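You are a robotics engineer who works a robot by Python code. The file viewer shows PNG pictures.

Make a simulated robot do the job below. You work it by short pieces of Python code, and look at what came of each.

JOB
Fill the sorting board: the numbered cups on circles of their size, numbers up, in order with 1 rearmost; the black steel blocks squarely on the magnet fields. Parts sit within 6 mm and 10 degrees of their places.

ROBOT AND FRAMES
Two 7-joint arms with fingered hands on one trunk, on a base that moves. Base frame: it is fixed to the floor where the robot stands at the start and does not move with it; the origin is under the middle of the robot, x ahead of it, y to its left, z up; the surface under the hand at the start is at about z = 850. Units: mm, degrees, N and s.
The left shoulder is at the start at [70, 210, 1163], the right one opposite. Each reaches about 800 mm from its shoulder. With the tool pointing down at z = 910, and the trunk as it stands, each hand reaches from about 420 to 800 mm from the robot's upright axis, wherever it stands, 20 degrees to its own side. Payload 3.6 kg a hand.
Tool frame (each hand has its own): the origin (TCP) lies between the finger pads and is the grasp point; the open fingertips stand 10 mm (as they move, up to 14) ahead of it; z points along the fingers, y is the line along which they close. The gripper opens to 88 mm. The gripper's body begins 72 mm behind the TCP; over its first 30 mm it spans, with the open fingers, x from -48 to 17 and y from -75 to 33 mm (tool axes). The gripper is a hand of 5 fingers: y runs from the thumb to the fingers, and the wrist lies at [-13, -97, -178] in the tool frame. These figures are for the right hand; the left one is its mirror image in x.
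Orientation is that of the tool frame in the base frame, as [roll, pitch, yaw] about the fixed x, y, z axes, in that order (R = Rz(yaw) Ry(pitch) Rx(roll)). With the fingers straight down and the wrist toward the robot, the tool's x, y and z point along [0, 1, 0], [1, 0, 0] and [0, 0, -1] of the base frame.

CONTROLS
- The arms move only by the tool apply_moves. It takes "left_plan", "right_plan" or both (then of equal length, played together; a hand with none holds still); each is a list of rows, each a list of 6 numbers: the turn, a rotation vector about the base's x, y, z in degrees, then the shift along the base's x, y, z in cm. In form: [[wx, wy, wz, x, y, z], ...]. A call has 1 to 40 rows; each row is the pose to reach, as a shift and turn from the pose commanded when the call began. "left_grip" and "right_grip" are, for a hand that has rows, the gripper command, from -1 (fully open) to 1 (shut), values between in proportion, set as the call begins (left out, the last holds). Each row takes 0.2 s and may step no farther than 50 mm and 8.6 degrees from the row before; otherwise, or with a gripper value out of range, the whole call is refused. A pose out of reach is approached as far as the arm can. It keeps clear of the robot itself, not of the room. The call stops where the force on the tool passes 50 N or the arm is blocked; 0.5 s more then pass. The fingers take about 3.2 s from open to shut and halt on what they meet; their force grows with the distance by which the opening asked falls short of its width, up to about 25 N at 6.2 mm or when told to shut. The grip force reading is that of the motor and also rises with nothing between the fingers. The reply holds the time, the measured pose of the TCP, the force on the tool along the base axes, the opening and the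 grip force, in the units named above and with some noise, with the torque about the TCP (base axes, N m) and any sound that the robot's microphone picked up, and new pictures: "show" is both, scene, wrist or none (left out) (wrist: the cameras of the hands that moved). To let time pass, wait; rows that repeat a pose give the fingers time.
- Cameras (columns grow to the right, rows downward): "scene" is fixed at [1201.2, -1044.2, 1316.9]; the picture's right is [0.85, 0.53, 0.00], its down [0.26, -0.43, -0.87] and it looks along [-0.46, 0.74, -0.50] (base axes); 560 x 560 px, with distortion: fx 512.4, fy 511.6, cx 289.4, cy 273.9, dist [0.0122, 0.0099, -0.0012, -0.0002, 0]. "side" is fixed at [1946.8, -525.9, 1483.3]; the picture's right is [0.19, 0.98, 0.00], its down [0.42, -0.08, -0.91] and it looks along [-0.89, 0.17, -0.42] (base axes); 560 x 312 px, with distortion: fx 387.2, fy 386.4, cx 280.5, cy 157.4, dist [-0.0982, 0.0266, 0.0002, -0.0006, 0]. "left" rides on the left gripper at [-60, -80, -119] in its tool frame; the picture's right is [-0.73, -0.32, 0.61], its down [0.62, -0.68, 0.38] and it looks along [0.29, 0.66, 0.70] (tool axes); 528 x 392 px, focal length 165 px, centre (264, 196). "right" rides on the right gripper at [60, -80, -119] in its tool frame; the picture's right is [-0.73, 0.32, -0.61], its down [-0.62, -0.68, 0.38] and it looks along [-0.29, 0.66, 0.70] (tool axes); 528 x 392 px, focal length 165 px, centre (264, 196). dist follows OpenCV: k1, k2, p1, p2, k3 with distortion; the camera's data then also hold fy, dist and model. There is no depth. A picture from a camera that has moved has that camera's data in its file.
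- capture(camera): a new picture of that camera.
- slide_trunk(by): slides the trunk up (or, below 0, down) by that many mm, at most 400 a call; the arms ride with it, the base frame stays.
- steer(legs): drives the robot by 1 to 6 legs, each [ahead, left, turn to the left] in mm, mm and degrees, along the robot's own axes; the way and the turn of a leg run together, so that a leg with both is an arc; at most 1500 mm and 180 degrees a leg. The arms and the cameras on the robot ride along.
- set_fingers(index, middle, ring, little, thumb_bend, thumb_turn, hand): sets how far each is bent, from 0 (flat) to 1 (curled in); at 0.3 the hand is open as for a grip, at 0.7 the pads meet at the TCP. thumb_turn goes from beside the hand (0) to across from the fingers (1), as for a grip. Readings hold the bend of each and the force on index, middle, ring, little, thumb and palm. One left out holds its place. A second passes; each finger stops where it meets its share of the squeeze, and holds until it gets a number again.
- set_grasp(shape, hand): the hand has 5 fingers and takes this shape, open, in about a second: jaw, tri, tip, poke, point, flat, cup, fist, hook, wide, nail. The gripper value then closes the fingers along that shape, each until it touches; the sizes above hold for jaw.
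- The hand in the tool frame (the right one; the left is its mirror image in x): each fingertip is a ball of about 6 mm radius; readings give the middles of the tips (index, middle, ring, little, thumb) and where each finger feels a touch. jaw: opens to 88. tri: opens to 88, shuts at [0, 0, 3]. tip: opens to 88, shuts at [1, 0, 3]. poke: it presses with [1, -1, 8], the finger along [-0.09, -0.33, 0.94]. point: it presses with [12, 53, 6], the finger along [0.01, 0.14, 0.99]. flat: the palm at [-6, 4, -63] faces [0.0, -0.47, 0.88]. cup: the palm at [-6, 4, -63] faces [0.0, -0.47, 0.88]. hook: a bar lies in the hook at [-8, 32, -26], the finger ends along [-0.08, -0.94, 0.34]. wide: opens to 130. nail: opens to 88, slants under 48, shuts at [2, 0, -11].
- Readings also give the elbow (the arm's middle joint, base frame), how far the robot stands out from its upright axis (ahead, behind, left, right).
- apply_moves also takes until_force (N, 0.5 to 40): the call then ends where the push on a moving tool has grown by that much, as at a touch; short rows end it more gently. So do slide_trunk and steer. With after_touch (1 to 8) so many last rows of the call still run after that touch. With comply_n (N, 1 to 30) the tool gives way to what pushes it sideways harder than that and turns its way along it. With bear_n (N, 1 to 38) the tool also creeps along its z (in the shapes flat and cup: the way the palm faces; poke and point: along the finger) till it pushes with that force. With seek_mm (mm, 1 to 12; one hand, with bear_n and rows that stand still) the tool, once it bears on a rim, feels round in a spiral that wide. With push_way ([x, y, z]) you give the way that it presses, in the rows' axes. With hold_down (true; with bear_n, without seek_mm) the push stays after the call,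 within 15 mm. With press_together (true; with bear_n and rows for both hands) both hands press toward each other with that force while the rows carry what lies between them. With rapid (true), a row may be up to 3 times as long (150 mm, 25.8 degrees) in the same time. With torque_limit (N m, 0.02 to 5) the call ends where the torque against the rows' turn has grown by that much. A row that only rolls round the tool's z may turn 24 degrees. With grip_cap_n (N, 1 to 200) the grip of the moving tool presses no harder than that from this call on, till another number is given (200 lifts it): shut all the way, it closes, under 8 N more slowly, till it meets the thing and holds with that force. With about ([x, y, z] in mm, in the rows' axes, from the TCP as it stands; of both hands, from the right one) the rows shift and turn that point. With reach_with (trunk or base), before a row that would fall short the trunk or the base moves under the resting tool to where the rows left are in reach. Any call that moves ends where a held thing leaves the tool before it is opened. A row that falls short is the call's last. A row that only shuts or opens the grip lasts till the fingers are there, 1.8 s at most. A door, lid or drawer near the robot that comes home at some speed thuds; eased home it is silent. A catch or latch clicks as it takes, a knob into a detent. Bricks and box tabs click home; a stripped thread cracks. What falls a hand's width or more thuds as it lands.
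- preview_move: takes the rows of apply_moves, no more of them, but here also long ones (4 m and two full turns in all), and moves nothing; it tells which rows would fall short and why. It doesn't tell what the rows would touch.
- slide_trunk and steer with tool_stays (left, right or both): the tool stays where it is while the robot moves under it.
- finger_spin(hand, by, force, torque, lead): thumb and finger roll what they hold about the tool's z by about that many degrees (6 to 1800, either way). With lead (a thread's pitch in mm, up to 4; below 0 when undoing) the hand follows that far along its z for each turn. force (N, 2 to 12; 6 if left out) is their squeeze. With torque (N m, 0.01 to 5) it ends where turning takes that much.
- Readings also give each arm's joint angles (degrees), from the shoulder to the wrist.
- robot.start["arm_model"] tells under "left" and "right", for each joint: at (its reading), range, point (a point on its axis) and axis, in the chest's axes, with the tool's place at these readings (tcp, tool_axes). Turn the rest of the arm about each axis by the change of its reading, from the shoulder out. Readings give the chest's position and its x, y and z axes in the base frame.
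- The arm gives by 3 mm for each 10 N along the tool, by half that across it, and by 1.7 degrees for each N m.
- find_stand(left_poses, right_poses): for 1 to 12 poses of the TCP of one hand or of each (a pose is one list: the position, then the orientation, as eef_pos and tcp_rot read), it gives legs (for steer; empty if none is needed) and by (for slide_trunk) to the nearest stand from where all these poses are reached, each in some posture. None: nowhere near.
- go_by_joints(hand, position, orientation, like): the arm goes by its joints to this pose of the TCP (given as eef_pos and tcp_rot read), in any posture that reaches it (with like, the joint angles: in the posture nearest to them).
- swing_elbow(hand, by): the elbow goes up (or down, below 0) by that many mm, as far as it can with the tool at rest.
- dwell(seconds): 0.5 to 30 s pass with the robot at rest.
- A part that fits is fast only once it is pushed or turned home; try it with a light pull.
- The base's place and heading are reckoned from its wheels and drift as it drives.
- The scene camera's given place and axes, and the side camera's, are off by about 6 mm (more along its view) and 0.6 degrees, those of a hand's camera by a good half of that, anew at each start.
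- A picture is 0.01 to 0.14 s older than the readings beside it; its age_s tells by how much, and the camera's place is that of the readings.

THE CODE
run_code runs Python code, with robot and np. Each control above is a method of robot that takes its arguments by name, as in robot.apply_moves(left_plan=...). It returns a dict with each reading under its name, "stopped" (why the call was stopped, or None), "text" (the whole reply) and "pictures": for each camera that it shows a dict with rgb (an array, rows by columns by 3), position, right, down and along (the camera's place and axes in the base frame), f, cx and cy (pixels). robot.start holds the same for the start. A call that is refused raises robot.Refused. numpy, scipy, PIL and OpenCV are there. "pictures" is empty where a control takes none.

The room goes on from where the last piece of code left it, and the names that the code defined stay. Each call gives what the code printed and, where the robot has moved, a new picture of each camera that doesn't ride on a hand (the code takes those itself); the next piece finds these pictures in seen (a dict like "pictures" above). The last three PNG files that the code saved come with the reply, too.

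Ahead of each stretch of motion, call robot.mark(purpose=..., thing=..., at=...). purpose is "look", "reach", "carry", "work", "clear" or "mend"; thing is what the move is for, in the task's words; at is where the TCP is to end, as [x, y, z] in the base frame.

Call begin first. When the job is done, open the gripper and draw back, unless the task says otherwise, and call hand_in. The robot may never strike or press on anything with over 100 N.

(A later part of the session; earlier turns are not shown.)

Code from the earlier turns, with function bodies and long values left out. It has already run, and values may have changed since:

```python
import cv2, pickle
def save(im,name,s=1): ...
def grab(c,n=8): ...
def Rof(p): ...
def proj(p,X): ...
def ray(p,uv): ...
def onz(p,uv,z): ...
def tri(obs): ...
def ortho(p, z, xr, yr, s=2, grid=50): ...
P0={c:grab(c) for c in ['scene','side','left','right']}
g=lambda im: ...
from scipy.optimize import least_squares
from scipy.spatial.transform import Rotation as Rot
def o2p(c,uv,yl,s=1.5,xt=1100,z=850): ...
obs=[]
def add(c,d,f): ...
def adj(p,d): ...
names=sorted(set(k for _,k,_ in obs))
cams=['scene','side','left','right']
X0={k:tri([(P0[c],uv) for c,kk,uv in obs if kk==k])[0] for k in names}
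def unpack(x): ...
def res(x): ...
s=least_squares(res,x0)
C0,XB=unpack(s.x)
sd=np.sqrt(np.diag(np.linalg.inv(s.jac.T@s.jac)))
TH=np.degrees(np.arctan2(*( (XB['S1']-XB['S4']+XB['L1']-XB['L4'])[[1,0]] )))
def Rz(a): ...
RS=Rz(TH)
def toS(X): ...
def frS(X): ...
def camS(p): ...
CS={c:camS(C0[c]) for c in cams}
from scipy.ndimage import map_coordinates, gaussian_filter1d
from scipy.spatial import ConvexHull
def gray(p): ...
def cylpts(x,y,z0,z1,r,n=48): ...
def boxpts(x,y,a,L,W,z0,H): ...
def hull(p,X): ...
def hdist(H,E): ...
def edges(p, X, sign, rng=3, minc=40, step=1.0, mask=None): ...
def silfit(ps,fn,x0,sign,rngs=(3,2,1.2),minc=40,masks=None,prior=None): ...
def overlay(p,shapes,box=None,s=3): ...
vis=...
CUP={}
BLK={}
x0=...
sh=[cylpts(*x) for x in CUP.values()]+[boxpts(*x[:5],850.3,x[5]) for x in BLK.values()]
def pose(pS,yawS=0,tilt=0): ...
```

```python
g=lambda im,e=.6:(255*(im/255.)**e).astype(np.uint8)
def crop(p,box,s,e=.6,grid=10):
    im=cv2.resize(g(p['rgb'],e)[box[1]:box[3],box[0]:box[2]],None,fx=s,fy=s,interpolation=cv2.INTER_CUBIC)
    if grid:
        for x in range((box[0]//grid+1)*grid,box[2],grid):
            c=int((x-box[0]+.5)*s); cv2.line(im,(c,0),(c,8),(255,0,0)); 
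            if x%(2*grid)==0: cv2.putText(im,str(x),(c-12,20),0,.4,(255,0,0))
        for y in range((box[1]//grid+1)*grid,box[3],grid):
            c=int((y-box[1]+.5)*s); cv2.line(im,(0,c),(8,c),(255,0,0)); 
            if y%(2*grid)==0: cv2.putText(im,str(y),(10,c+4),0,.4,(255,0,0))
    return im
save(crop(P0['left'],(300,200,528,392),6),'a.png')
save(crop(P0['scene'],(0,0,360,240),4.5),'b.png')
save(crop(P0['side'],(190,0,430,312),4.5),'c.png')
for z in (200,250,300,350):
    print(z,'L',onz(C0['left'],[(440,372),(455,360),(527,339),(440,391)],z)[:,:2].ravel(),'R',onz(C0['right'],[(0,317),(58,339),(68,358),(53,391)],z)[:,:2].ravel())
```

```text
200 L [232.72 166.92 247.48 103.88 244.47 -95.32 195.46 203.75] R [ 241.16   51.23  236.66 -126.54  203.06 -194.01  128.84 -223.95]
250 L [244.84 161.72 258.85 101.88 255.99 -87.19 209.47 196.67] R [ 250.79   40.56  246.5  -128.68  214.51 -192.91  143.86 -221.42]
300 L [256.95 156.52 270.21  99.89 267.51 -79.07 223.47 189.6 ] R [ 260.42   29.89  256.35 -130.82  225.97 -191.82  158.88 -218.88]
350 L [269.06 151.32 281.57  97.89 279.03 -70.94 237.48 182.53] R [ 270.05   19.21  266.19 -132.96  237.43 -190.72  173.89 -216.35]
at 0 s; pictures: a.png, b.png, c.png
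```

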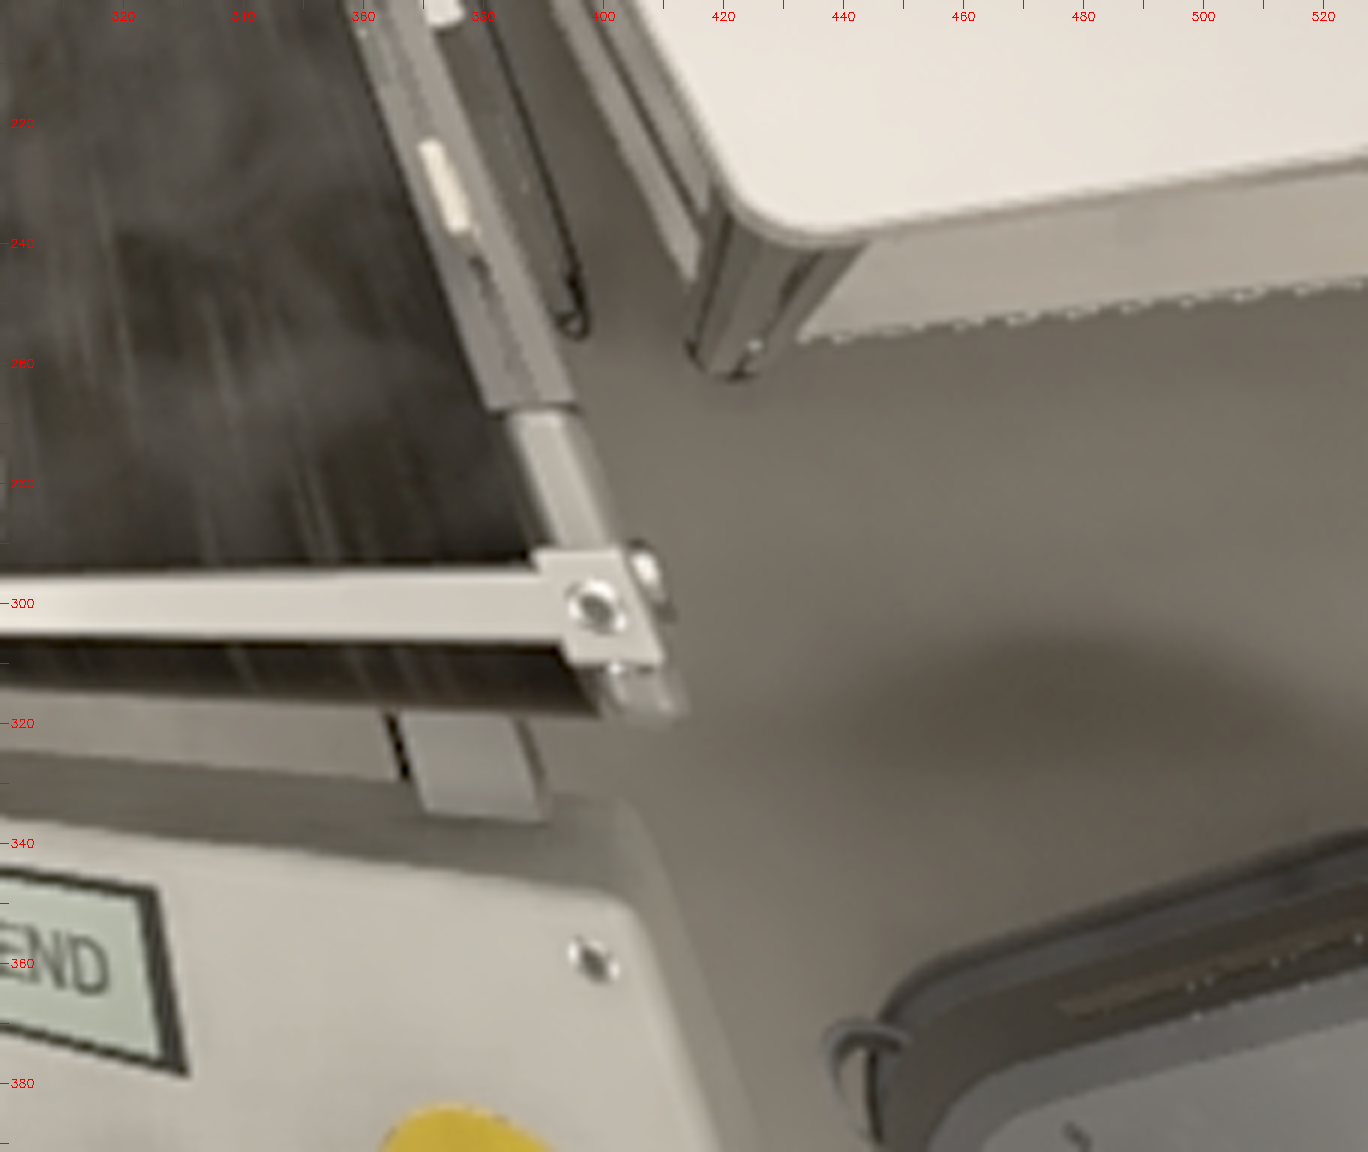

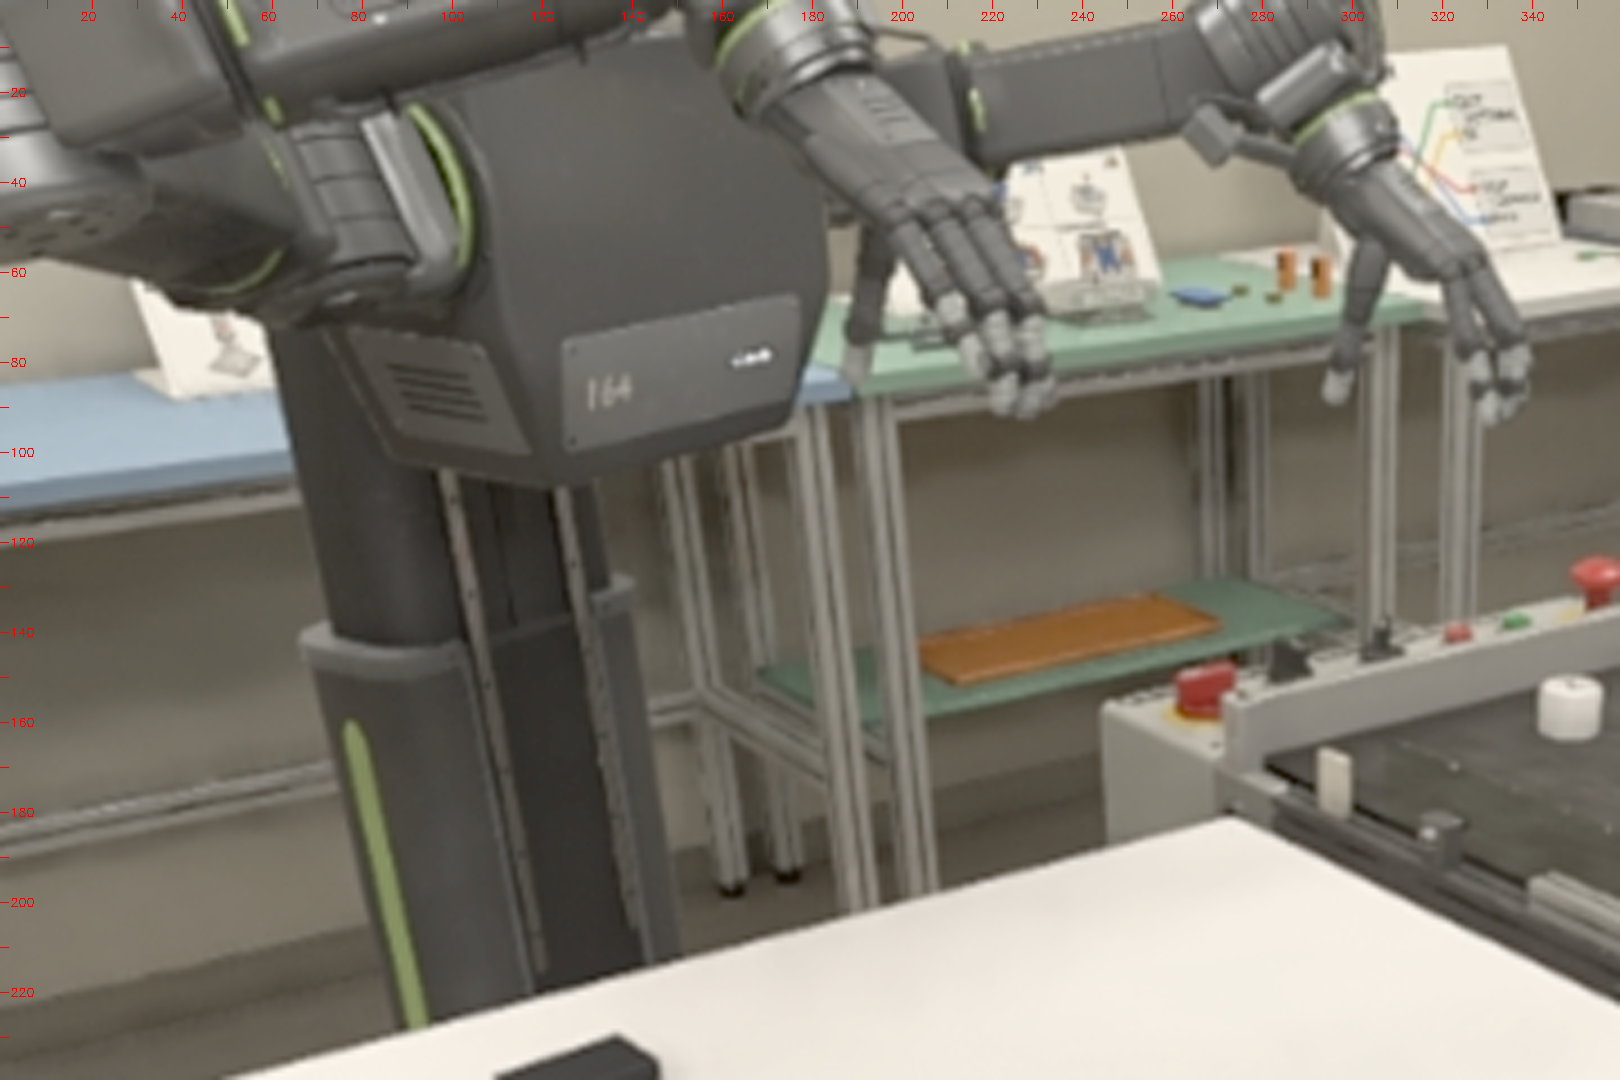

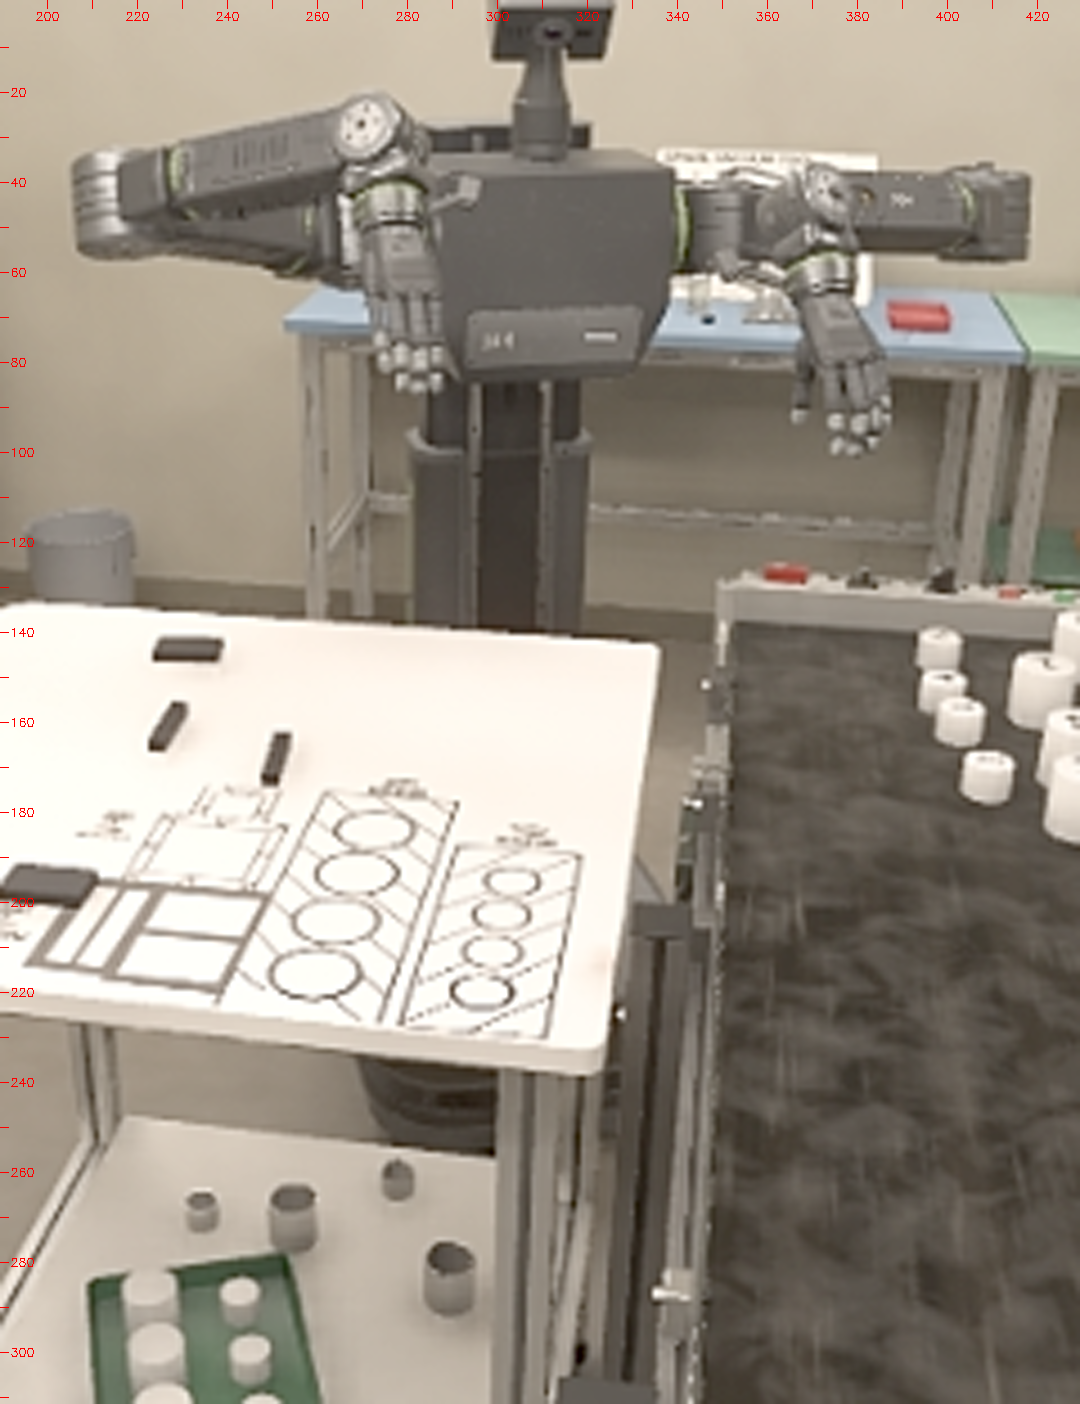

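```python
for n,a,b in [('plateR',(125,99.5),(293.5,80.5)),('plateL',(176,88.5),(331.5,79.5)),('chestbot',(123,107),(293,84)),('railR',(105,141),(295,99)),('railL',(129,135),(311,99)),('switch',(267.5,148.5),(364,126)),('post',(465,244),(336,202)),('endbar',(273,154),(350,129)),('estop',(354.5,126),(442,128.5)),('tab',(296,166.5),(349.5,138))]:
    X,e=tri([(C0['scene'],np.array(a)),(C0['side'],np.array(b))]); print(n,X,toS(X),e)
for z in (830,840,850,860,870): print('panel corner',z,onz(CS['scene'],[(245,157)],z),onz(CS['left'],[(405,350),(419,391)],z).ravel())
print('screw',tri([(CS['scene'],np.array((269.5,165))),(CS['left'],np.array((398.5,359.5)))]))
print('foot',onz(CS['left'],[(421,262),(414,258)],0))
for z in (150,200,250,300,350): print('shelf',z,onz(CS['left'],[(433,256),(520,247)],z).ravel(),onz(CS['side'],[(217,248),(298,257)],z).ravel())
AM=robot.start['arm_model']
def fk(h,q):
    m=AM[h]; R=np.eye(3); t=np.zeros(3); pts=[];ax=[]
    for i in range(7):
        p=R@np.array(m['point'][i])+t; a=R@np.array(m['axis'][i]); a/=np.linalg.norm(a); pts.append(p); ax.append(a)
        Q=Rot.from_rotvec(a*np.radians(q[i]-m['at'][i])).as_matrix()
        R=Q@R; t=Q@(t-p)+p
    return R@np.array(m['tcp'])+t, R@np.array(m['tool_axes']).T, np.array(pts), np.array(ax)
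for q4 in (2,10,20,30,45,60):
    q=np.array(AM['right']['at']); q[3]=q4; _,_,pts,_=fk('right',q); print(q4,np.linalg.norm(pts[5]-pts[1]))
print(robot.preview_move(right_plan=[[0,0,-15,-7.7,-20.4,-26.5]])['text'])
```

```text
plateR [ 110.88  -96.04 1028.14] [ 138.63  -47.92 1028.14] [array([0. , 0.1]), array([-0., -0.])]
plateL [ 105.27  102.   1023.04] [  59.79  133.83 1023.04] [array([-0., -0.]), array([0., 0.])]
chestbot [  97.51  -95.23 1007.31] [ 125.93  -52.15 1007.31] [array([0. , 0.1]), array([-0. , -0.1])]
railR [-64.11 -45.28 880.52] [-42.68 -65.87 880.52] [array([0. , 0.1]), array([ 0. , -0.1])]
railL [-60.01  44.89 877.25] [-72.4   19.36 877.25] [array([0.1, 0.3]), array([ 0. , -0.1])]
switch [363.92 185.18 863.41] [268.97 307.22 863.41] [array([0.2, 0.7]), array([ 0. , -0.5])]
post [1037.95 -181.77  894.43] [1031.12  217.21  894.43] [array([-0.3, -1.6]), array([-0.2,  1. ])]
endbar [452.85  80.75 889.19] [390.35 243.35 889.19] [array([0.2, 0.9]), array([ 0. , -0.5])]
estop [486.99 516.75 872.64] [259.92 660.78 872.64] [array([0. , 0.2]), array([ 0. , -0.2])]
tab [547.4   43.3  884.49] [492.05 243.73 884.49] [array([-0. , -0.1]), array([-0.,  0.])]
panel corner 830 [[201.18 269.11 830.  ]] [336.93 265.79 830.   298.56 265.94 830.  ]
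panel corner 840 [[227.95 252.88 840.  ]] [339.09 264.93 840.   301.81 265.07 840.  ]
panel corner 850 [[254.72 236.66 850.  ]] [341.24 264.06 850.   305.05 264.2  850.  ]
panel corner 860 [[281.49 220.44 860.  ]] [343.4  263.19 860.   308.29 263.33 860.  ]
panel corner 870 [[308.27 204.21 870.  ]] [345.56 262.33 870.   311.53 262.46 870.  ]
screw (array([326.91, 275.02, 837.5 ]), [array([0.5, 0. ]), array([1.4, 1. ])])
foot [[511.56 140.98   0.  ]
 [532.99 160.52   0.  ]]
shelf 150 [ 517.92  105.39  150.    517.74 -128.96  150.  ] [ 399.58 -416.34  150.    390.85   28.84  150.  ]
shelf 200 [ 512.86  111.67  200.    512.69 -111.35  200.  ] [ 459.55 -391.87  200.    451.15   36.62  200.  ]
shelf 250 [507.8  117.94 250.   507.64 -93.74 250.  ] [ 519.52 -367.41  250.    511.44   44.4   250.  ]
shelf 300 [502.74 124.22 300.   502.58 -76.13 300.  ] [ 579.5  -342.95  300.    571.74   52.18  300.  ]
shelf 350 [497.68 130.49 350.   497.53 -58.52 350.  ] [ 639.47 -318.49  350.    632.04   59.96  350.  ]
2 598.9063012935801
10 600.7832849136615
20 599.0165121154417
30 592.6939387563324
45 574.7828486919759
60 547.0449253775867
every row is in reach
right fingertips at the last pose, as now bent (base frame): [[489.0, -444.0, 860.0], [487.0, -457.0, 859.0], [483.0, -471.0, 862.0], [478.0, -483.0, 878.0], [392.0, -423.0, 861.0]]
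at 0 s; pictures: scene, side
```

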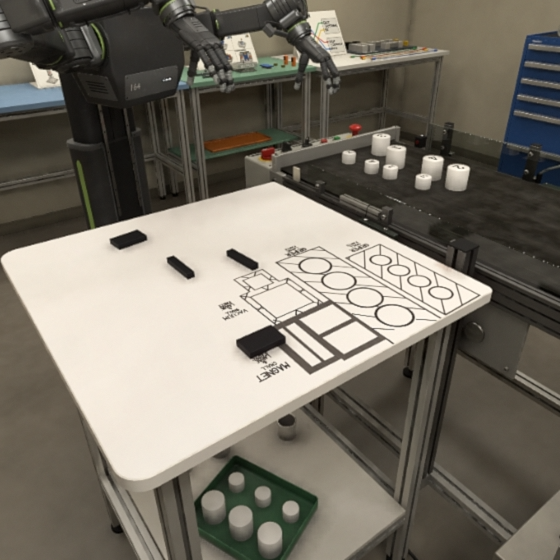

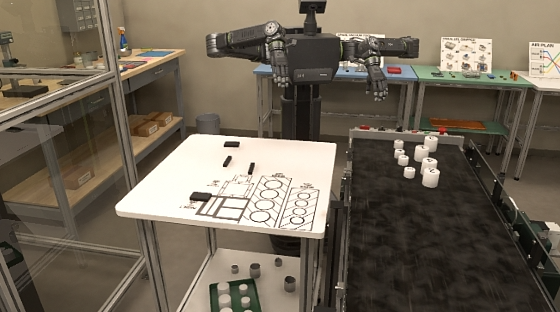

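```python
RD=np.array([[0,1,0],[1,0,0],[0,0,-1.]])
def Rtool(yaw,tilt=0,roll=0): return Rz(yaw)@Rot.from_euler('y',-tilt,degrees=True).as_matrix()@Rot.from_euler('x',roll,degrees=True).as_matrix()@RD
def ik(h,p,R,q0,w=1e-3):
    rg=np.array(AM[h]['range'])
    def f(q):
        t,Q,_,_=fk(h,q); return np.r_[t-p,300*Rot.from_matrix(Q@R.T).as_rotvec(),w*(q-q0)]
    s=least_squares(f,np.clip(q0,rg[:,0]+3.1,rg[:,1]-3.1),bounds=(rg[:,0]+3,rg[:,1]-3),max_nfev=60)
    return s.x,np.linalg.norm(s.fun[:6])
FLD=dict(F1=(1071.5,-93.5),F2=(1015,-93),G1=(1041.7,-148),G2=(1041.7,-171))
T=dict(A=(574,-241,860,7),F2=(1015,-93,860,0),B=(1007,-209,860,0),F1=(1071.5,-93.5,860,0),C=(781,-101,860,7),G1=(1042,-148,860,0),D=(739,-206,860,3),G2=(1042,-171,860,0),b2=(777,525,890,50),L1=(1072,0,890,0),b3=(468,571,890,80),s2=(469,446,870,80),S1=(1072,110,870,0))
def test(st,keys):
    u,v,h,z=st; print('stand',st)
    for k in keys:
        x,y,zz,yaw=T[k]; p=Rz(-h)@np.array([x-u,y-v,zz-z])-[8,0,0]; R=Rtool(yaw-h)
        q,e=ik('right',p,R,np.array([112,60,-90,80,-100,60,-125.]),.02); pts=fk('right',q)[2]
        print(' ',k,np.round(q),round(e,1),'d',round(np.linalg.norm(pts[5]-pts[1])),'elbow',np.round(pts[3]))
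test((198,65,52,1100),T); test((198,-100,40,1100),list(T)[:8])
```

```text
stand (198, 65, 52, 1100)
  A [   9.  138. -132.  136.  -84.  -55. -169.] 0.2 d 277 elbow [  13. -429.  210.]
  F2 [  96.   97. -107.   70. -107.   47. -145.] 0.0 d 522 elbow [  58. -518.   -9.]
  B [  92.  104. -105.   60.  -91.   42. -169.] 1.2 d 548 elbow [  22. -515.   -8.]
  F1 [  87.   82. -104.   43.  -88.   42. -163.] 0.0 d 578 elbow [ 136. -510.  -10.]
  C [  93.  137. -104.  129. -126.   55. -132.] 0.0 d 308 elbow [-139. -438.  -19.]
  G1 [  96.   93. -110.   53.  -91.   42. -164.] 0.0 d 561 elbow [  78. -518.   -8.]
  D [  42.  144. -103.  125. -161.   10.  -79.] 4.1 d 328 elbow [ -94. -413.  167.]
  G2 [ 105.   94. -118.   50.  -89.   43. -169.] 1.8 d 566 elbow [  73. -518.  -12.]
  b2 [  92.   25. -101.   59. -109.   53. -135.] 0.0 d 549 elbow [ 356. -316.    5.]
  L1 [  93.   77. -103.   50. -102.   50. -147.] 0.0 d 567 elbow [ 165. -502.   -0.]
  b3 [  94.    9. -102.   84. -116.   57. -121.] 0.0 d 483 elbow [ 374. -227.   18.]
  s2 [  92.   27. -102.  117. -130.   65. -106.] 0.0 d 362 elbow [ 354. -322.    4.]
  S1 [  89.   62. -102.   43. -105.   51. -137.] 0.0 d 578 elbow [ 235. -468.   -9.]
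stand (198, -100, 40, 1100)
  A [  61.  134. -104.  141. -136.   26. -115.] 117.9 d 255 elbow [-105. -450.   87.]
  F2 [  91.   58. -105.   62. -114.   53. -123.] 0.0 d 543 elbow [ 254. -455.   -4.]
  B [  93.   74. -106.   70. -112.   49. -132.] 0.0 d 524 elbow [ 178. -497.   -2.]
  F1 [  84.   41.  -96.   23. -101.   49. -150.] 0.1 d 598 elbow [ 317. -388.  -27.]
  C [  94.   84. -107.  128. -136.   74.  -94.] 0.0 d 315 elbow [ 126. -512.   -4.]
  G1 [  89.   60. -103.   53. -107.   49. -136.] 0.0 d 561 elbow [ 245. -461.   -9.]
  D [  95.  109. -109.  140. -139.   71. -102.] 0.0 d 261 elbow [  -5. -509.  -15.]
  G2 [  89.   63. -103.   54. -106.   48. -138.] 0.0 d 559 elbow [ 233. -469.   -8.]
at 0 s; pictures: none, as the robot has not moved
```

```python
last=robot.start
def cur(h,r=None):
    r=r or last
    return np.array(r[h+'_eef_pos'],float),Rot.from_euler('xyz',r[h+'_tcp_rot'],degrees=True).as_matrix()
def emu(st,seq,h='right'):
    u,v,hd,z=st; p0,R0=cur(h); bx,by,bh=last['robot x, y, heading']; rows=[]
    for s_ in seq:
        x,y,zz,yaw=s_[:4]; lean=s_[4] if len(s_)>4 else 0
        Q=Rz(bh-hd); p=Q@np.array([x-u,y-v,zz-z+last['chest position'][2]])+[bx,by,0]; R=Q@Rot.from_euler('y',-lean,degrees=True).as_matrix()@Rtool(yaw)
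        rows.append(list(np.degrees(Rot.from_matrix(R@R0.T).as_rotvec()))+list((p-p0)/10))
    r=robot.preview_move(**{h+'_plan':rows}); print(st,r['text'].split('\n'+h+' fingertips')[0]); return r
def ud(t,z=910): return [(t[0],t[1],z)+tuple(t[3:]),t,(t[0],t[1],z)+tuple(t[3:])]
seq=[(800,-50,950,15)]+sum([ud(T[k]) for k in ['F2','B','F1','C','G1','D','G2']],[])
for st in [(200,0,44,1100),(200,50,46,1100),(200,-40,42,1100),(200,0,44,1162)]: r=emu(st,seq)
print(r.keys())
for sg in (-1,1):
  for st in [(200,150,58,1100),(200,100,50,1100)]:
    emu(st,[(700,300,1000,30)]+ud((693,531,890,60),970)+ud((874,0,890,0),970)+ud((468,571,890,40),970)+ud((940,0,890,35*sg),970))
    emu(st,[(700,300,1000,30)]+ud((777,525,890,40),970)+ud((1006,0,890,35*sg),970)+ud((574,522,890,30),970)+ud((1072,0,890,35*sg),970))
    emu(st,[(700,300,1000,30)]+ud((469,446,870,40),940)+ud((978,110,870,42*sg),940)+ud((626,448,870,30),940)+ud((1072,110,870,42*sg),940))
```

```text
(200, 0, 44, 1100) every row is in reach
(200, 50, 46, 1100) right hand would fall short: row 1, 2 (row 1: joint 6 at its end (1 is at the shoulder); short by 177.0 mm and 16.0 degrees; another posture of the arm reaches the last pose; with reach_with the robot looks for a place from which the rows are in reach)
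(200, -40, 42, 1100) every row is in reach
(200, 0, 44, 1162) every row is in reach
dict_keys(['stopped', 'text', 'every row is in reach', 'right fingertips at the last pose, as now bent (base frame)', 'pictures'])
(200, 150, 58, 1100) right hand would fall short: row 1, 8, 9, 10, 11 (row 1: joint 3, 6 at its end (1 is at the shoulder); short by 45.0 mm and 7.0 degrees; another posture of the arm reaches the last pose; with reach_with the robot looks for a place from which the rows are in reach)
(200, 150, 58, 1100) right hand would fall short: row 1, 5, 6, 7, 8, 11, 12, 13 (row 1: joint 3, 6 at its end (1 is at the shoulder); short by 45.0 mm and 7.0 degrees; another posture of the arm reaches the last pose; with reach_with the robot looks for a place from which the rows are in reach)
(200, 150, 58, 1100) right hand would fall short: row 1, 2, 5, 6, 7, 8, 11, 12, 13 (row 1: joint 3, 6 at its end (1 is at the shoulder); short by 45.0 mm and 7.0 degrees; another posture of the arm reaches the last pose; with reach_with the robot looks for a place from which the rows are in reach)
(200, 100, 50, 1100) right hand would fall short: row 5, 8, 9, 10, 11 (row 5: joint 3, 6 at its end (1 is at the shoulder); short by 187.0 mm and 20.0 degrees; another posture of the arm reaches the last pose; with reach_with the robot looks for a place from which the rows are in reach)
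(200, 100, 50, 1100) right hand would fall short: row 8, 9, 10, 11 (row 8: joint 3, 6 at its end (1 is at the shoulder); short by 679.0 mm and 65.0 degrees; another posture of the arm reaches the last pose; with reach_with the robot looks for a place from which the rows are in reach)
(200, 100, 50, 1100) right hand would fall short: row 5, 6, 7, 8 (row 5: joint 3, 6 at its end (1 is at the shoulder); short by 252.0 mm and 34.0 degrees; another posture of the arm reaches the last pose; with reach_with the robot looks for a place from which the rows are in reach)
(200, 150, 58, 1100) right hand would fall short: row 1, 8, 9, 10, 11, 12, 13 (row 1: joint 3, 6 at its end (1 is at the shoulder); short by 45.0 mm and 7.0 degrees; another posture of the arm reaches the last pose; with reach_with the robot looks for a place from which the rows are in reach)
(200, 150, 58, 1100) right hand would fall short: row 1, 5, 6, 7, 8, 9, 10, 11, 12, 13 (row 1: joint 3, 6 at its end (1 is at the shoulder); short by 45.0 mm and 7.0 degrees; no clear posture reaches the last pose from here; it does with the base 0.0 mm ahead and -100.0 to the left; it does with the tool turned by [-28.0, -11.0, 0.0] degrees about the base axes; with reach_with the robot looks for a place from which the rows are in reach)
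(200, 150, 58, 1100) right hand would fall short: row 1, 2, 5, 6, 7, 8, 11, 12, 13 (row 1: joint 3, 6 at its end (1 is at the shoulder); short by 45.0 mm and 7.0 degrees; another posture of the arm reaches the last pose; with reach_with the robot looks for a place from which the rows are in reach)
(200, 100, 50, 1100) right hand would fall short: row 5, 8, 9, 10, 11, 12, 13 (row 5: joint 3, 6 at its end (1 is at the shoulder); short by 187.0 mm and 20.0 degrees; another posture of the arm reaches the last pose; with reach_with the robot looks for a place from which the rows are in reach)
(200, 100, 50, 1100) right hand would fall short: row 5, 6, 7, 8, 11, 12, 13 (row 5: joint 7 at its end (1 is at the shoulder); short by 95.0 mm and 0.0 degrees; another posture of the arm reaches the last pose; with reach_with the robot looks for a place from which the rows are in reach)
(200, 100, 50, 1100) right hand would fall short: row 5, 6, 7, 11, 12, 13 (row 5: joint 7 at its end (1 is at the shoulder); short by 32.0 mm and 0.0 degrees; another posture of the arm reaches the last pose; with reach_with the robot looks for a place from which the rows are in reach)
at 0 s; pictures: scene, side
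```

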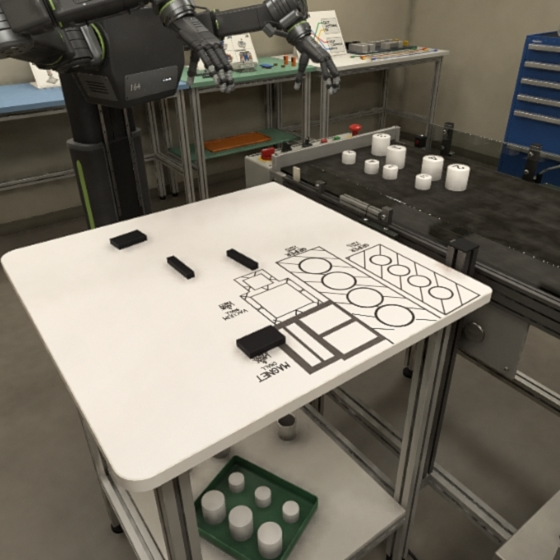

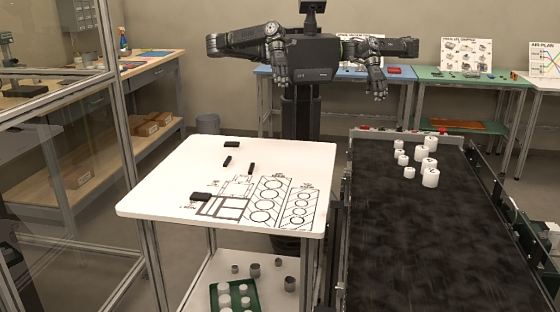

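```python
print('left cage',onz(CS['left'],[(22,76),(122,128),(153,83)],0))
print('right cage foot',onz(CS['side'],[(146,278)],0), onz(CS['side'],[(141,255),(105,300)],100))
print(ray(CS['left'],[(22,76),(24,2),(122,128),(153,83),(208,2),(66,14)]))
from scipy.interpolate import BSpline
from scipy.spatial.transform import Slerp
LOG=[]
def brief(r,h='right'):
    global last; last=r
    p,R=cur(h,r); e=Rot.from_matrix(RS.T@R@RD.T).as_euler('xyz',degrees=True)
    print('t',r['time_s'],'stop',r['stopped'],'S',toS(p),'rpy',e,'F',r[h+'_contact_force'],'w',r[h+'_grip_width'],'gf',r[h+'_grip_force'],'ff',r[h+'_finger forces'])
    print('   q',r[h+'_joint angles'],'elb',r[h+'_elbow'],'chest',r['chest position'][2],'tips',r[h+'_fingertips'])
    ex={k:v for k,v in r.items() if k not in robot.start}
    if ex: print('   ',ex)
def path(ctrl,R0,R1,vmax=42,wmax=7,rspan=(0,1),n=None,nmin=3):
    # B-spline through end points with control polygon ctrl, eased speed
    c=np.array(ctrl,float); k=min(3,len(c)-1); k=min(k,2) if len(c)>4 else k
    t=np.r_[np.zeros(k),np.linspace(0,1,len(c)-k+1),np.ones(k)]
    Pp=BSpline(t,c,k)(np.linspace(0,1,600)); S=np.r_[0,np.cumsum(np.linalg.norm(np.diff(Pp,axis=0),axis=1))]+np.linspace(0,1e-6,600)
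    rv=Rot.from_matrix(R1@R0.T).as_rotvec(); ang=np.degrees(np.linalg.norm(rv))
    def prof(n):
        v=np.minimum(1,np.minimum(np.arange(n)+.7,n-np.arange(n)-.5)/3.); return np.cumsum(v)/v.sum()
    if n is None:
        n=nmin
        while n<40:
            m=np.diff(np.r_[0,prof(n)]).max()
            if m*S[-1]<=vmax and m*ang/(rspan[1]-rspan[0])<=wmax: break
            n+=1
    out=[]
    for f in prof(n):
        p=np.array([np.interp(f*S[-1],S,Pp[:,i]) for i in range(3)])
        a=np.clip((f-rspan[0])/(rspan[1]-rspan[0]),0,1)
        out.append((p,Rot.from_rotvec(rv*a).as_matrix()@R0))
    return out
def rows_of(poses,h='right'):
    p0,R0=cur(h)
    return [[float(x) for x in np.r_[np.degrees(Rot.from_matrix(R@R0.T).as_rotvec()),(p-p0)/10]] for p,R in poses]
def gv(w): return float(np.clip(1-w/44,-1,1))
p0,R0=cur('right'); RA=RS@Rtool(7.1); pA=frS([573.7,-241.1,900])+RA@[2,0,0]
pr=path([p0,pA+[0,0,110],pA],R0,RA,rspan=(0,.85))
l0,L0=cur('left'); pl=path([l0,[570,235,1075],[535,360,1090]],L0,Rz(28)@L0,n=len(pr))
print(len(pr),robot.preview_move(right_plan=rows_of(pr),left_plan=rows_of(pl,'left'))['text'])
```

```text
left cage [[-2599.7  -3461.36     0.  ]
 [41612.82 49855.6      0.  ]
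 [37183.91 27488.55     0.  ]]
right cage foot [[ 551.17 -788.33    0.  ]] [[ 485.18 -836.29  100.  ]
 [ 833.05 -840.8   100.  ]]
[[ 0.61  0.75  0.24]
 [ 0.74  0.61  0.29]
 [ 0.64  0.77 -0.02]
 [ 0.8   0.6  -0.03]
 [ 0.97  0.25 -0.03]
 [ 0.78  0.58  0.23]]
11 every row is in reach
left fingertips at the last pose, as now bent (base frame): [[579.0, 380.0, 1089.0], [573.0, 393.0, 1088.0], [567.0, 405.0, 1091.0], [559.0, 416.0, 1107.0], [489.0, 338.0, 1090.0]]
right fingertips at the last pose, as now bent (base frame): [[490.0, -442.0, 899.0], [487.0, -456.0, 898.0], [484.0, -469.0, 901.0], [478.0, -481.0, 917.0], [393.0, -422.0, 900.0]]
at 0 s; pictures: scene, side
```

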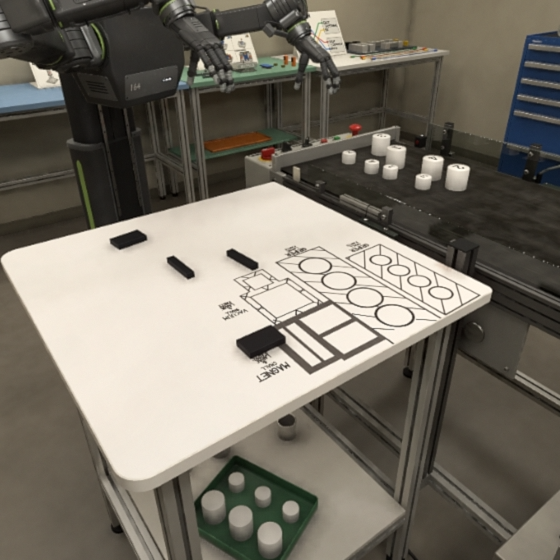

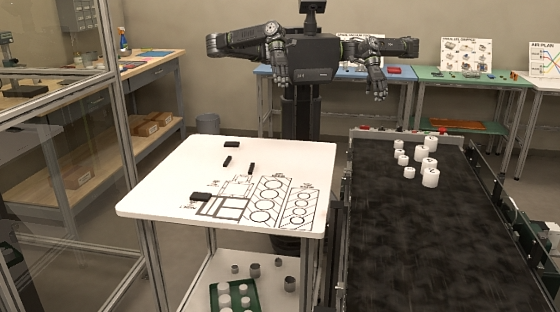

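```python
robot.mark(purpose='reach',thing='black steel block (large, near)',at=[float(pA[0]),float(pA[1]),864.])
r=robot.apply_moves(right_plan=rows_of(pr),left_plan=rows_of(pl,'left'),right_grip=gv(58)); brief(r); brief(r,'left')
H1=grab('right',4); H1['tcp']=cur('right')
dR=s.x if False else None
# hand-eye correction found at the start, kept in camera axes
HE=dict(t=Rof(P0['right'])@(C0['right']['position']-P0['right']['position']),R=Rof(C0['right'])@Rof(P0['right']).T)
def hc(p):
    q=dict(p); R=Rof(p); q['position']=p['position']+R.T@HE['t']; q['right'],q['down'],q['along']=HE['R']@R; q['cx']=p['cx']-.5; q['cy']=p['cy']-.5
    return camS(q)
def fixed(c,n=4):
    q=dict(CS[c]); q.pop('_g',None); q['rgb']=grab(c,n)['rgb']; return q
h=hc(H1); sc=fixed('scene')
sh=[boxpts(*x[:5],850.3,x[5]) for x in BLK.values()]
save(overlay(h,sh,None,3),'a.png'); save(crop(sc,(40,120,240,280),6),'b.png')
```

```text
t 3.6 stop None S [ 570.18 -240.43  903.4 ] rpy [0.1  0.   7.33] F [0.1, -0.4, 0.1] w 59.1 gf 0.1 ff [0.1, 0.0, 0.0, 0.1, 0.0, 0.0]
   q [94.3, 94.4, -110.2, 118.9, -128.3, 50.4, -125.9] elb [72.5, -518.3, 1154.2] chest 1164.2 tips [[4.5, 35.2, 4.5], [-9.0, 35.2, 3.4], [-23.0, 35.3, -0.1], [-34.6, 37.5, -11.1], [0.3, -35.7, 3.4]]
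    {"left joints allow a turn about the tool's z of": [100.0, -30.0], "right joints allow a turn about the tool's z of": [40.0, -20.0]}
t 3.6 stop None S [ 359.29  534.31 1092.5 ] rpy [-0.   -0.2  49.83] F [-0.1, 0.6, -0.7] w 87.7 gf 0.0 ff [0.1, 0.0, 0.1, 0.1, 0.0, 0.1]
   q [130.4, 66.4, -120.0, 107.5, 72.5, -77.7, 68.4] elb [191.3, 480.8, 1245.3] chest 1164.2 tips [[-5.6, 49.8, 1.1], [9.3, 50.2, 3.0], [23.1, 50.2, -1.0], [36.9, 47.7, -15.9], [0.4, -49.9, 0.5]]
    {"left joints allow a turn about the tool's z of": [100.0, -30.0], "right joints allow a turn about the tool's z of": [40.0, -20.0]}
at 4 s; pictures: scene, side, a.png, b.png
```

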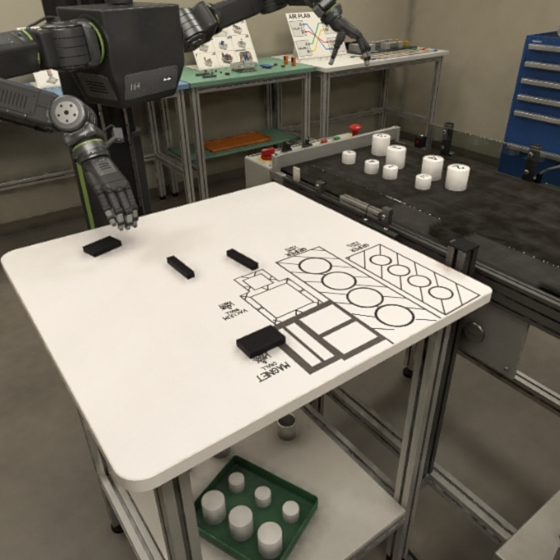

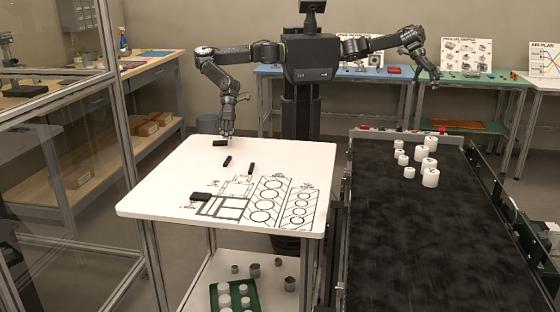

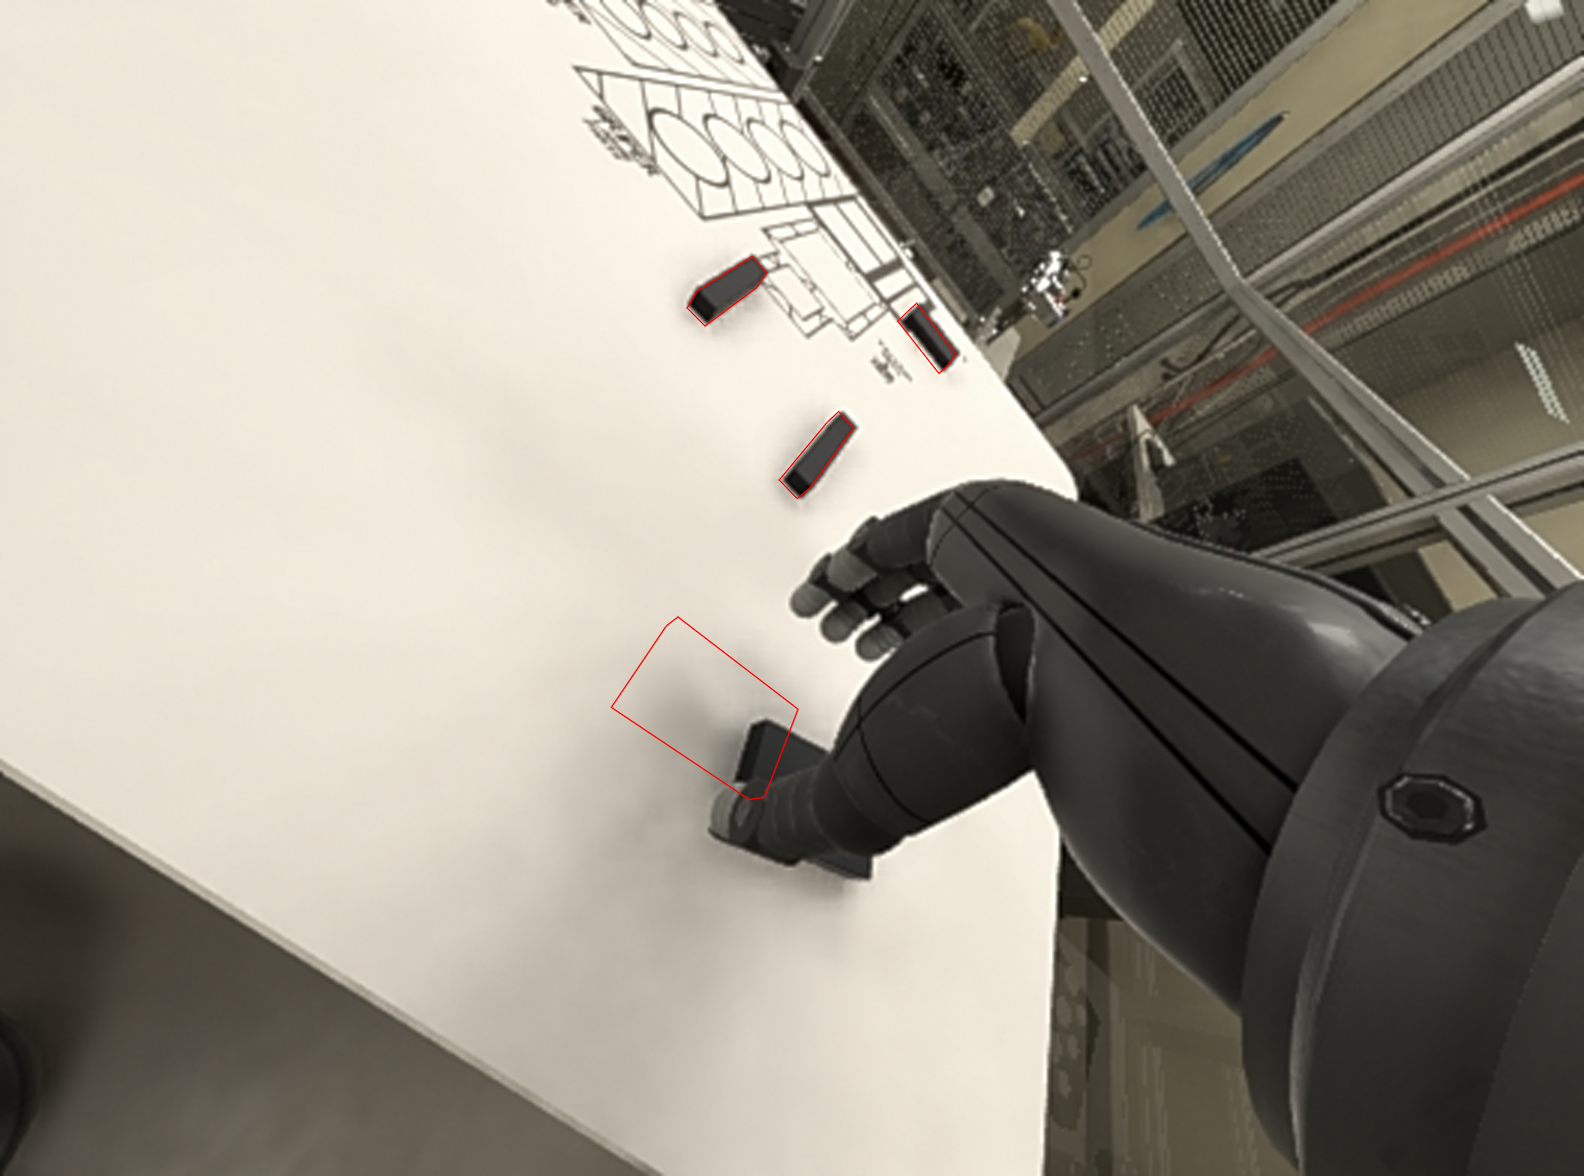

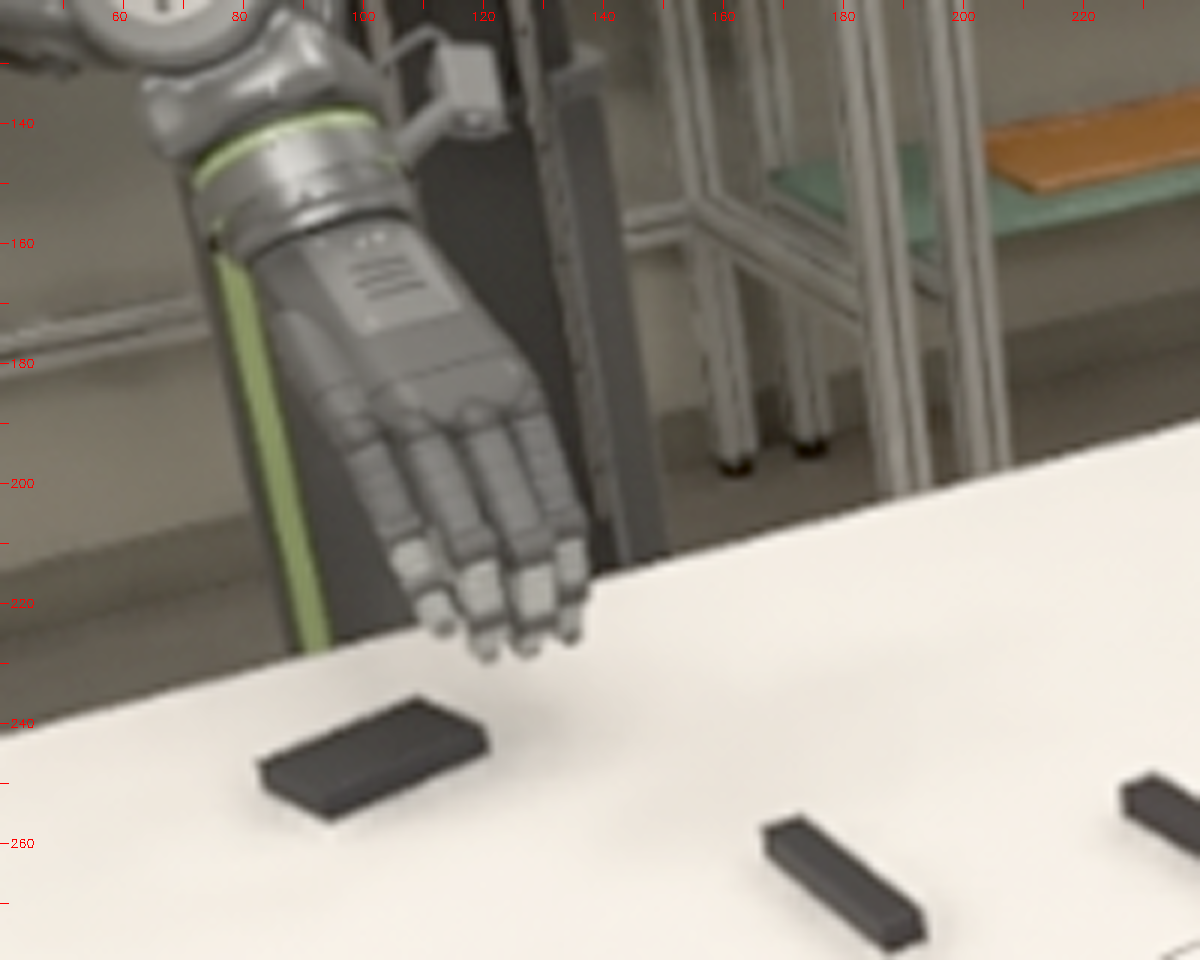

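```python
print(r['text'])
sc=fixed('scene'); sd_=fixed('side')
for k,x0 in list(BLK.items()):
    if k=='A': x0=[570,-295,105,62,37,11]
    x,e,n=silfit([sc],lambda x:boxpts(*x[:5],850.3,x[5]),x0,-1,rngs=(5,3,2,1.2) if k=='A' else (2,1.2)); print(k,x,e,n)
    x1,e,n=silfit([CS['scene']],lambda x:boxpts(*x[:5],850.3,x[5]),BLK[k],-1,rngs=(2,1.2)); print('   start',x1,e,n)
    if k=='A': xA=x
for k,x0 in CUP.items():
    x,e,n=silfit([sc,sd_],lambda x:cylpts(*x,*x0[2:]),x0[:2],1); print(k,x-x0[:2],round(e,2),n)
save(overlay(h,[boxpts(*xA[:5],850.3,xA[5])],(200,170,340,320),7),'a.png')
save(overlay(sc,[boxpts(*xA[:5],850.3,xA[5])],(60,200,160,280),8),'b.png')
save(ortho(h,850.3,(650,1140),(-300,200),2.5),'c.png')
```

```text
time_s: 3.6
left_eef_pos: [532.2, 362.4, 1092.5]
left_tcp_rot: [179.8, 0.0, 118.0]
left_contact_force: [-0.1, 0.6, -0.7]
left_moment: [-0.01, 0.0, -0.04]
left_grip_width: 87.7
left_grip_force: 0.0
left_shape: jaw
left_bend: [0.3, 0.3, 0.3, 0.3, 0.3, 0.97]
left_finger forces: [0.1, 0.0, 0.1, 0.1, 0.0, 0.1]
left_fingertips: [[-5.6, 49.8, 1.1], [9.3, 50.2, 3.0], [23.1, 50.2, -1.0], [36.9, 47.7, -15.9], [0.4, -49.9, 0.5]]
left_joint angles: [130.4, 66.4, -120.0, 107.5, 72.5, -77.7, 68.4]
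left_elbow: [191.3, 480.8, 1245.3]
right_eef_pos: [439.9, -435.2, 903.4]
right_tcp_rot: [180.0, -0.1, 75.5]
right_contact_force: [0.1, -0.4, 0.1]
right_moment: [0.0, -0.02, 0.03]
right_grip_width: 59.1
right_grip_force: 0.1
right_shape: jaw
right_bend: [0.43, 0.44, 0.43, 0.44, 0.43, 0.99]
right_finger forces: [0.1, 0.0, 0.0, 0.1, 0.0, 0.0]
right_fingertips: [[4.5, 35.2, 4.5], [-9.0, 35.2, 3.4], [-23.0, 35.3, -0.1], [-34.6, 37.5, -11.1], [0.3, -35.7, 3.4]]
right_joint angles: [94.3, 94.4, -110.2, 118.9, -128.3, 50.4, -125.9]
right_elbow: [72.5, -518.3, 1154.2]
left joints allow a turn about the tool's z of: [100.0, -30.0]
right joints allow a turn about the tool's z of: [40.0, -20.0]
trunk travel left (down, up): [-699.0, 241.0]
robot x, y, heading: [-4.4, -0.6, -0.1]
stands out: [588.0, 267.0, 554.0, 582.0]
chest position: [1.6, -0.7, 1164.2]
chest axes: [[1.0, 0.0, -0.0018], [0.0, 1.0, 0.0003], [0.0018, -0.0003, 1.0]]
A [ 572.38 -291.35  105.64   60.75   36.92   10.9 ] 0.058646529202045494 [94]
   start [ 574.75 -239.44   97.28   60.73   36.77   10.78] 0.05525511413652939 [91]
B [1007.17 -208.65   90.63   61.08   37.14   10.84] 0.08194609678269305 [121]
   start [1007.18 -208.67   90.63   61.05   37.09   10.88] 0.08131971446979269 [122]
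C [ 780.82 -100.71    6.6    76.65   13.61   10.89] 0.057282352286624816 [82]
   start [ 780.83 -100.71    6.59   76.63   13.63   10.88] 0.060019009165522164 [82]
D [ 738.5  -205.87    2.44   76.84   13.94   10.69] 0.05242242403081554 [78]
   start [ 738.55 -205.88    2.47   76.75   13.93   10.69] 0.050837794454184626 [78]
b1 [-0.73  0.86] 0.12 [67, 47]
b2 [-0.59  0.85] 0.12 [89, 56]
b3 [-1.94  1.99] 0.13 [59, 44]
b4 [-0.88  1.15] 0.1 [75, 41]
s1 [-0.32  0.58] 0.1 [52, 34]
s2 [0.01 0.02] 0.1 [49, 27]
s3 [-0.38  0.63] 0.09 [54, 40]
s4 [-0.2   0.78] 0.14 [52, 26]
at 4 s; pictures: a.png, b.png, c.png
```

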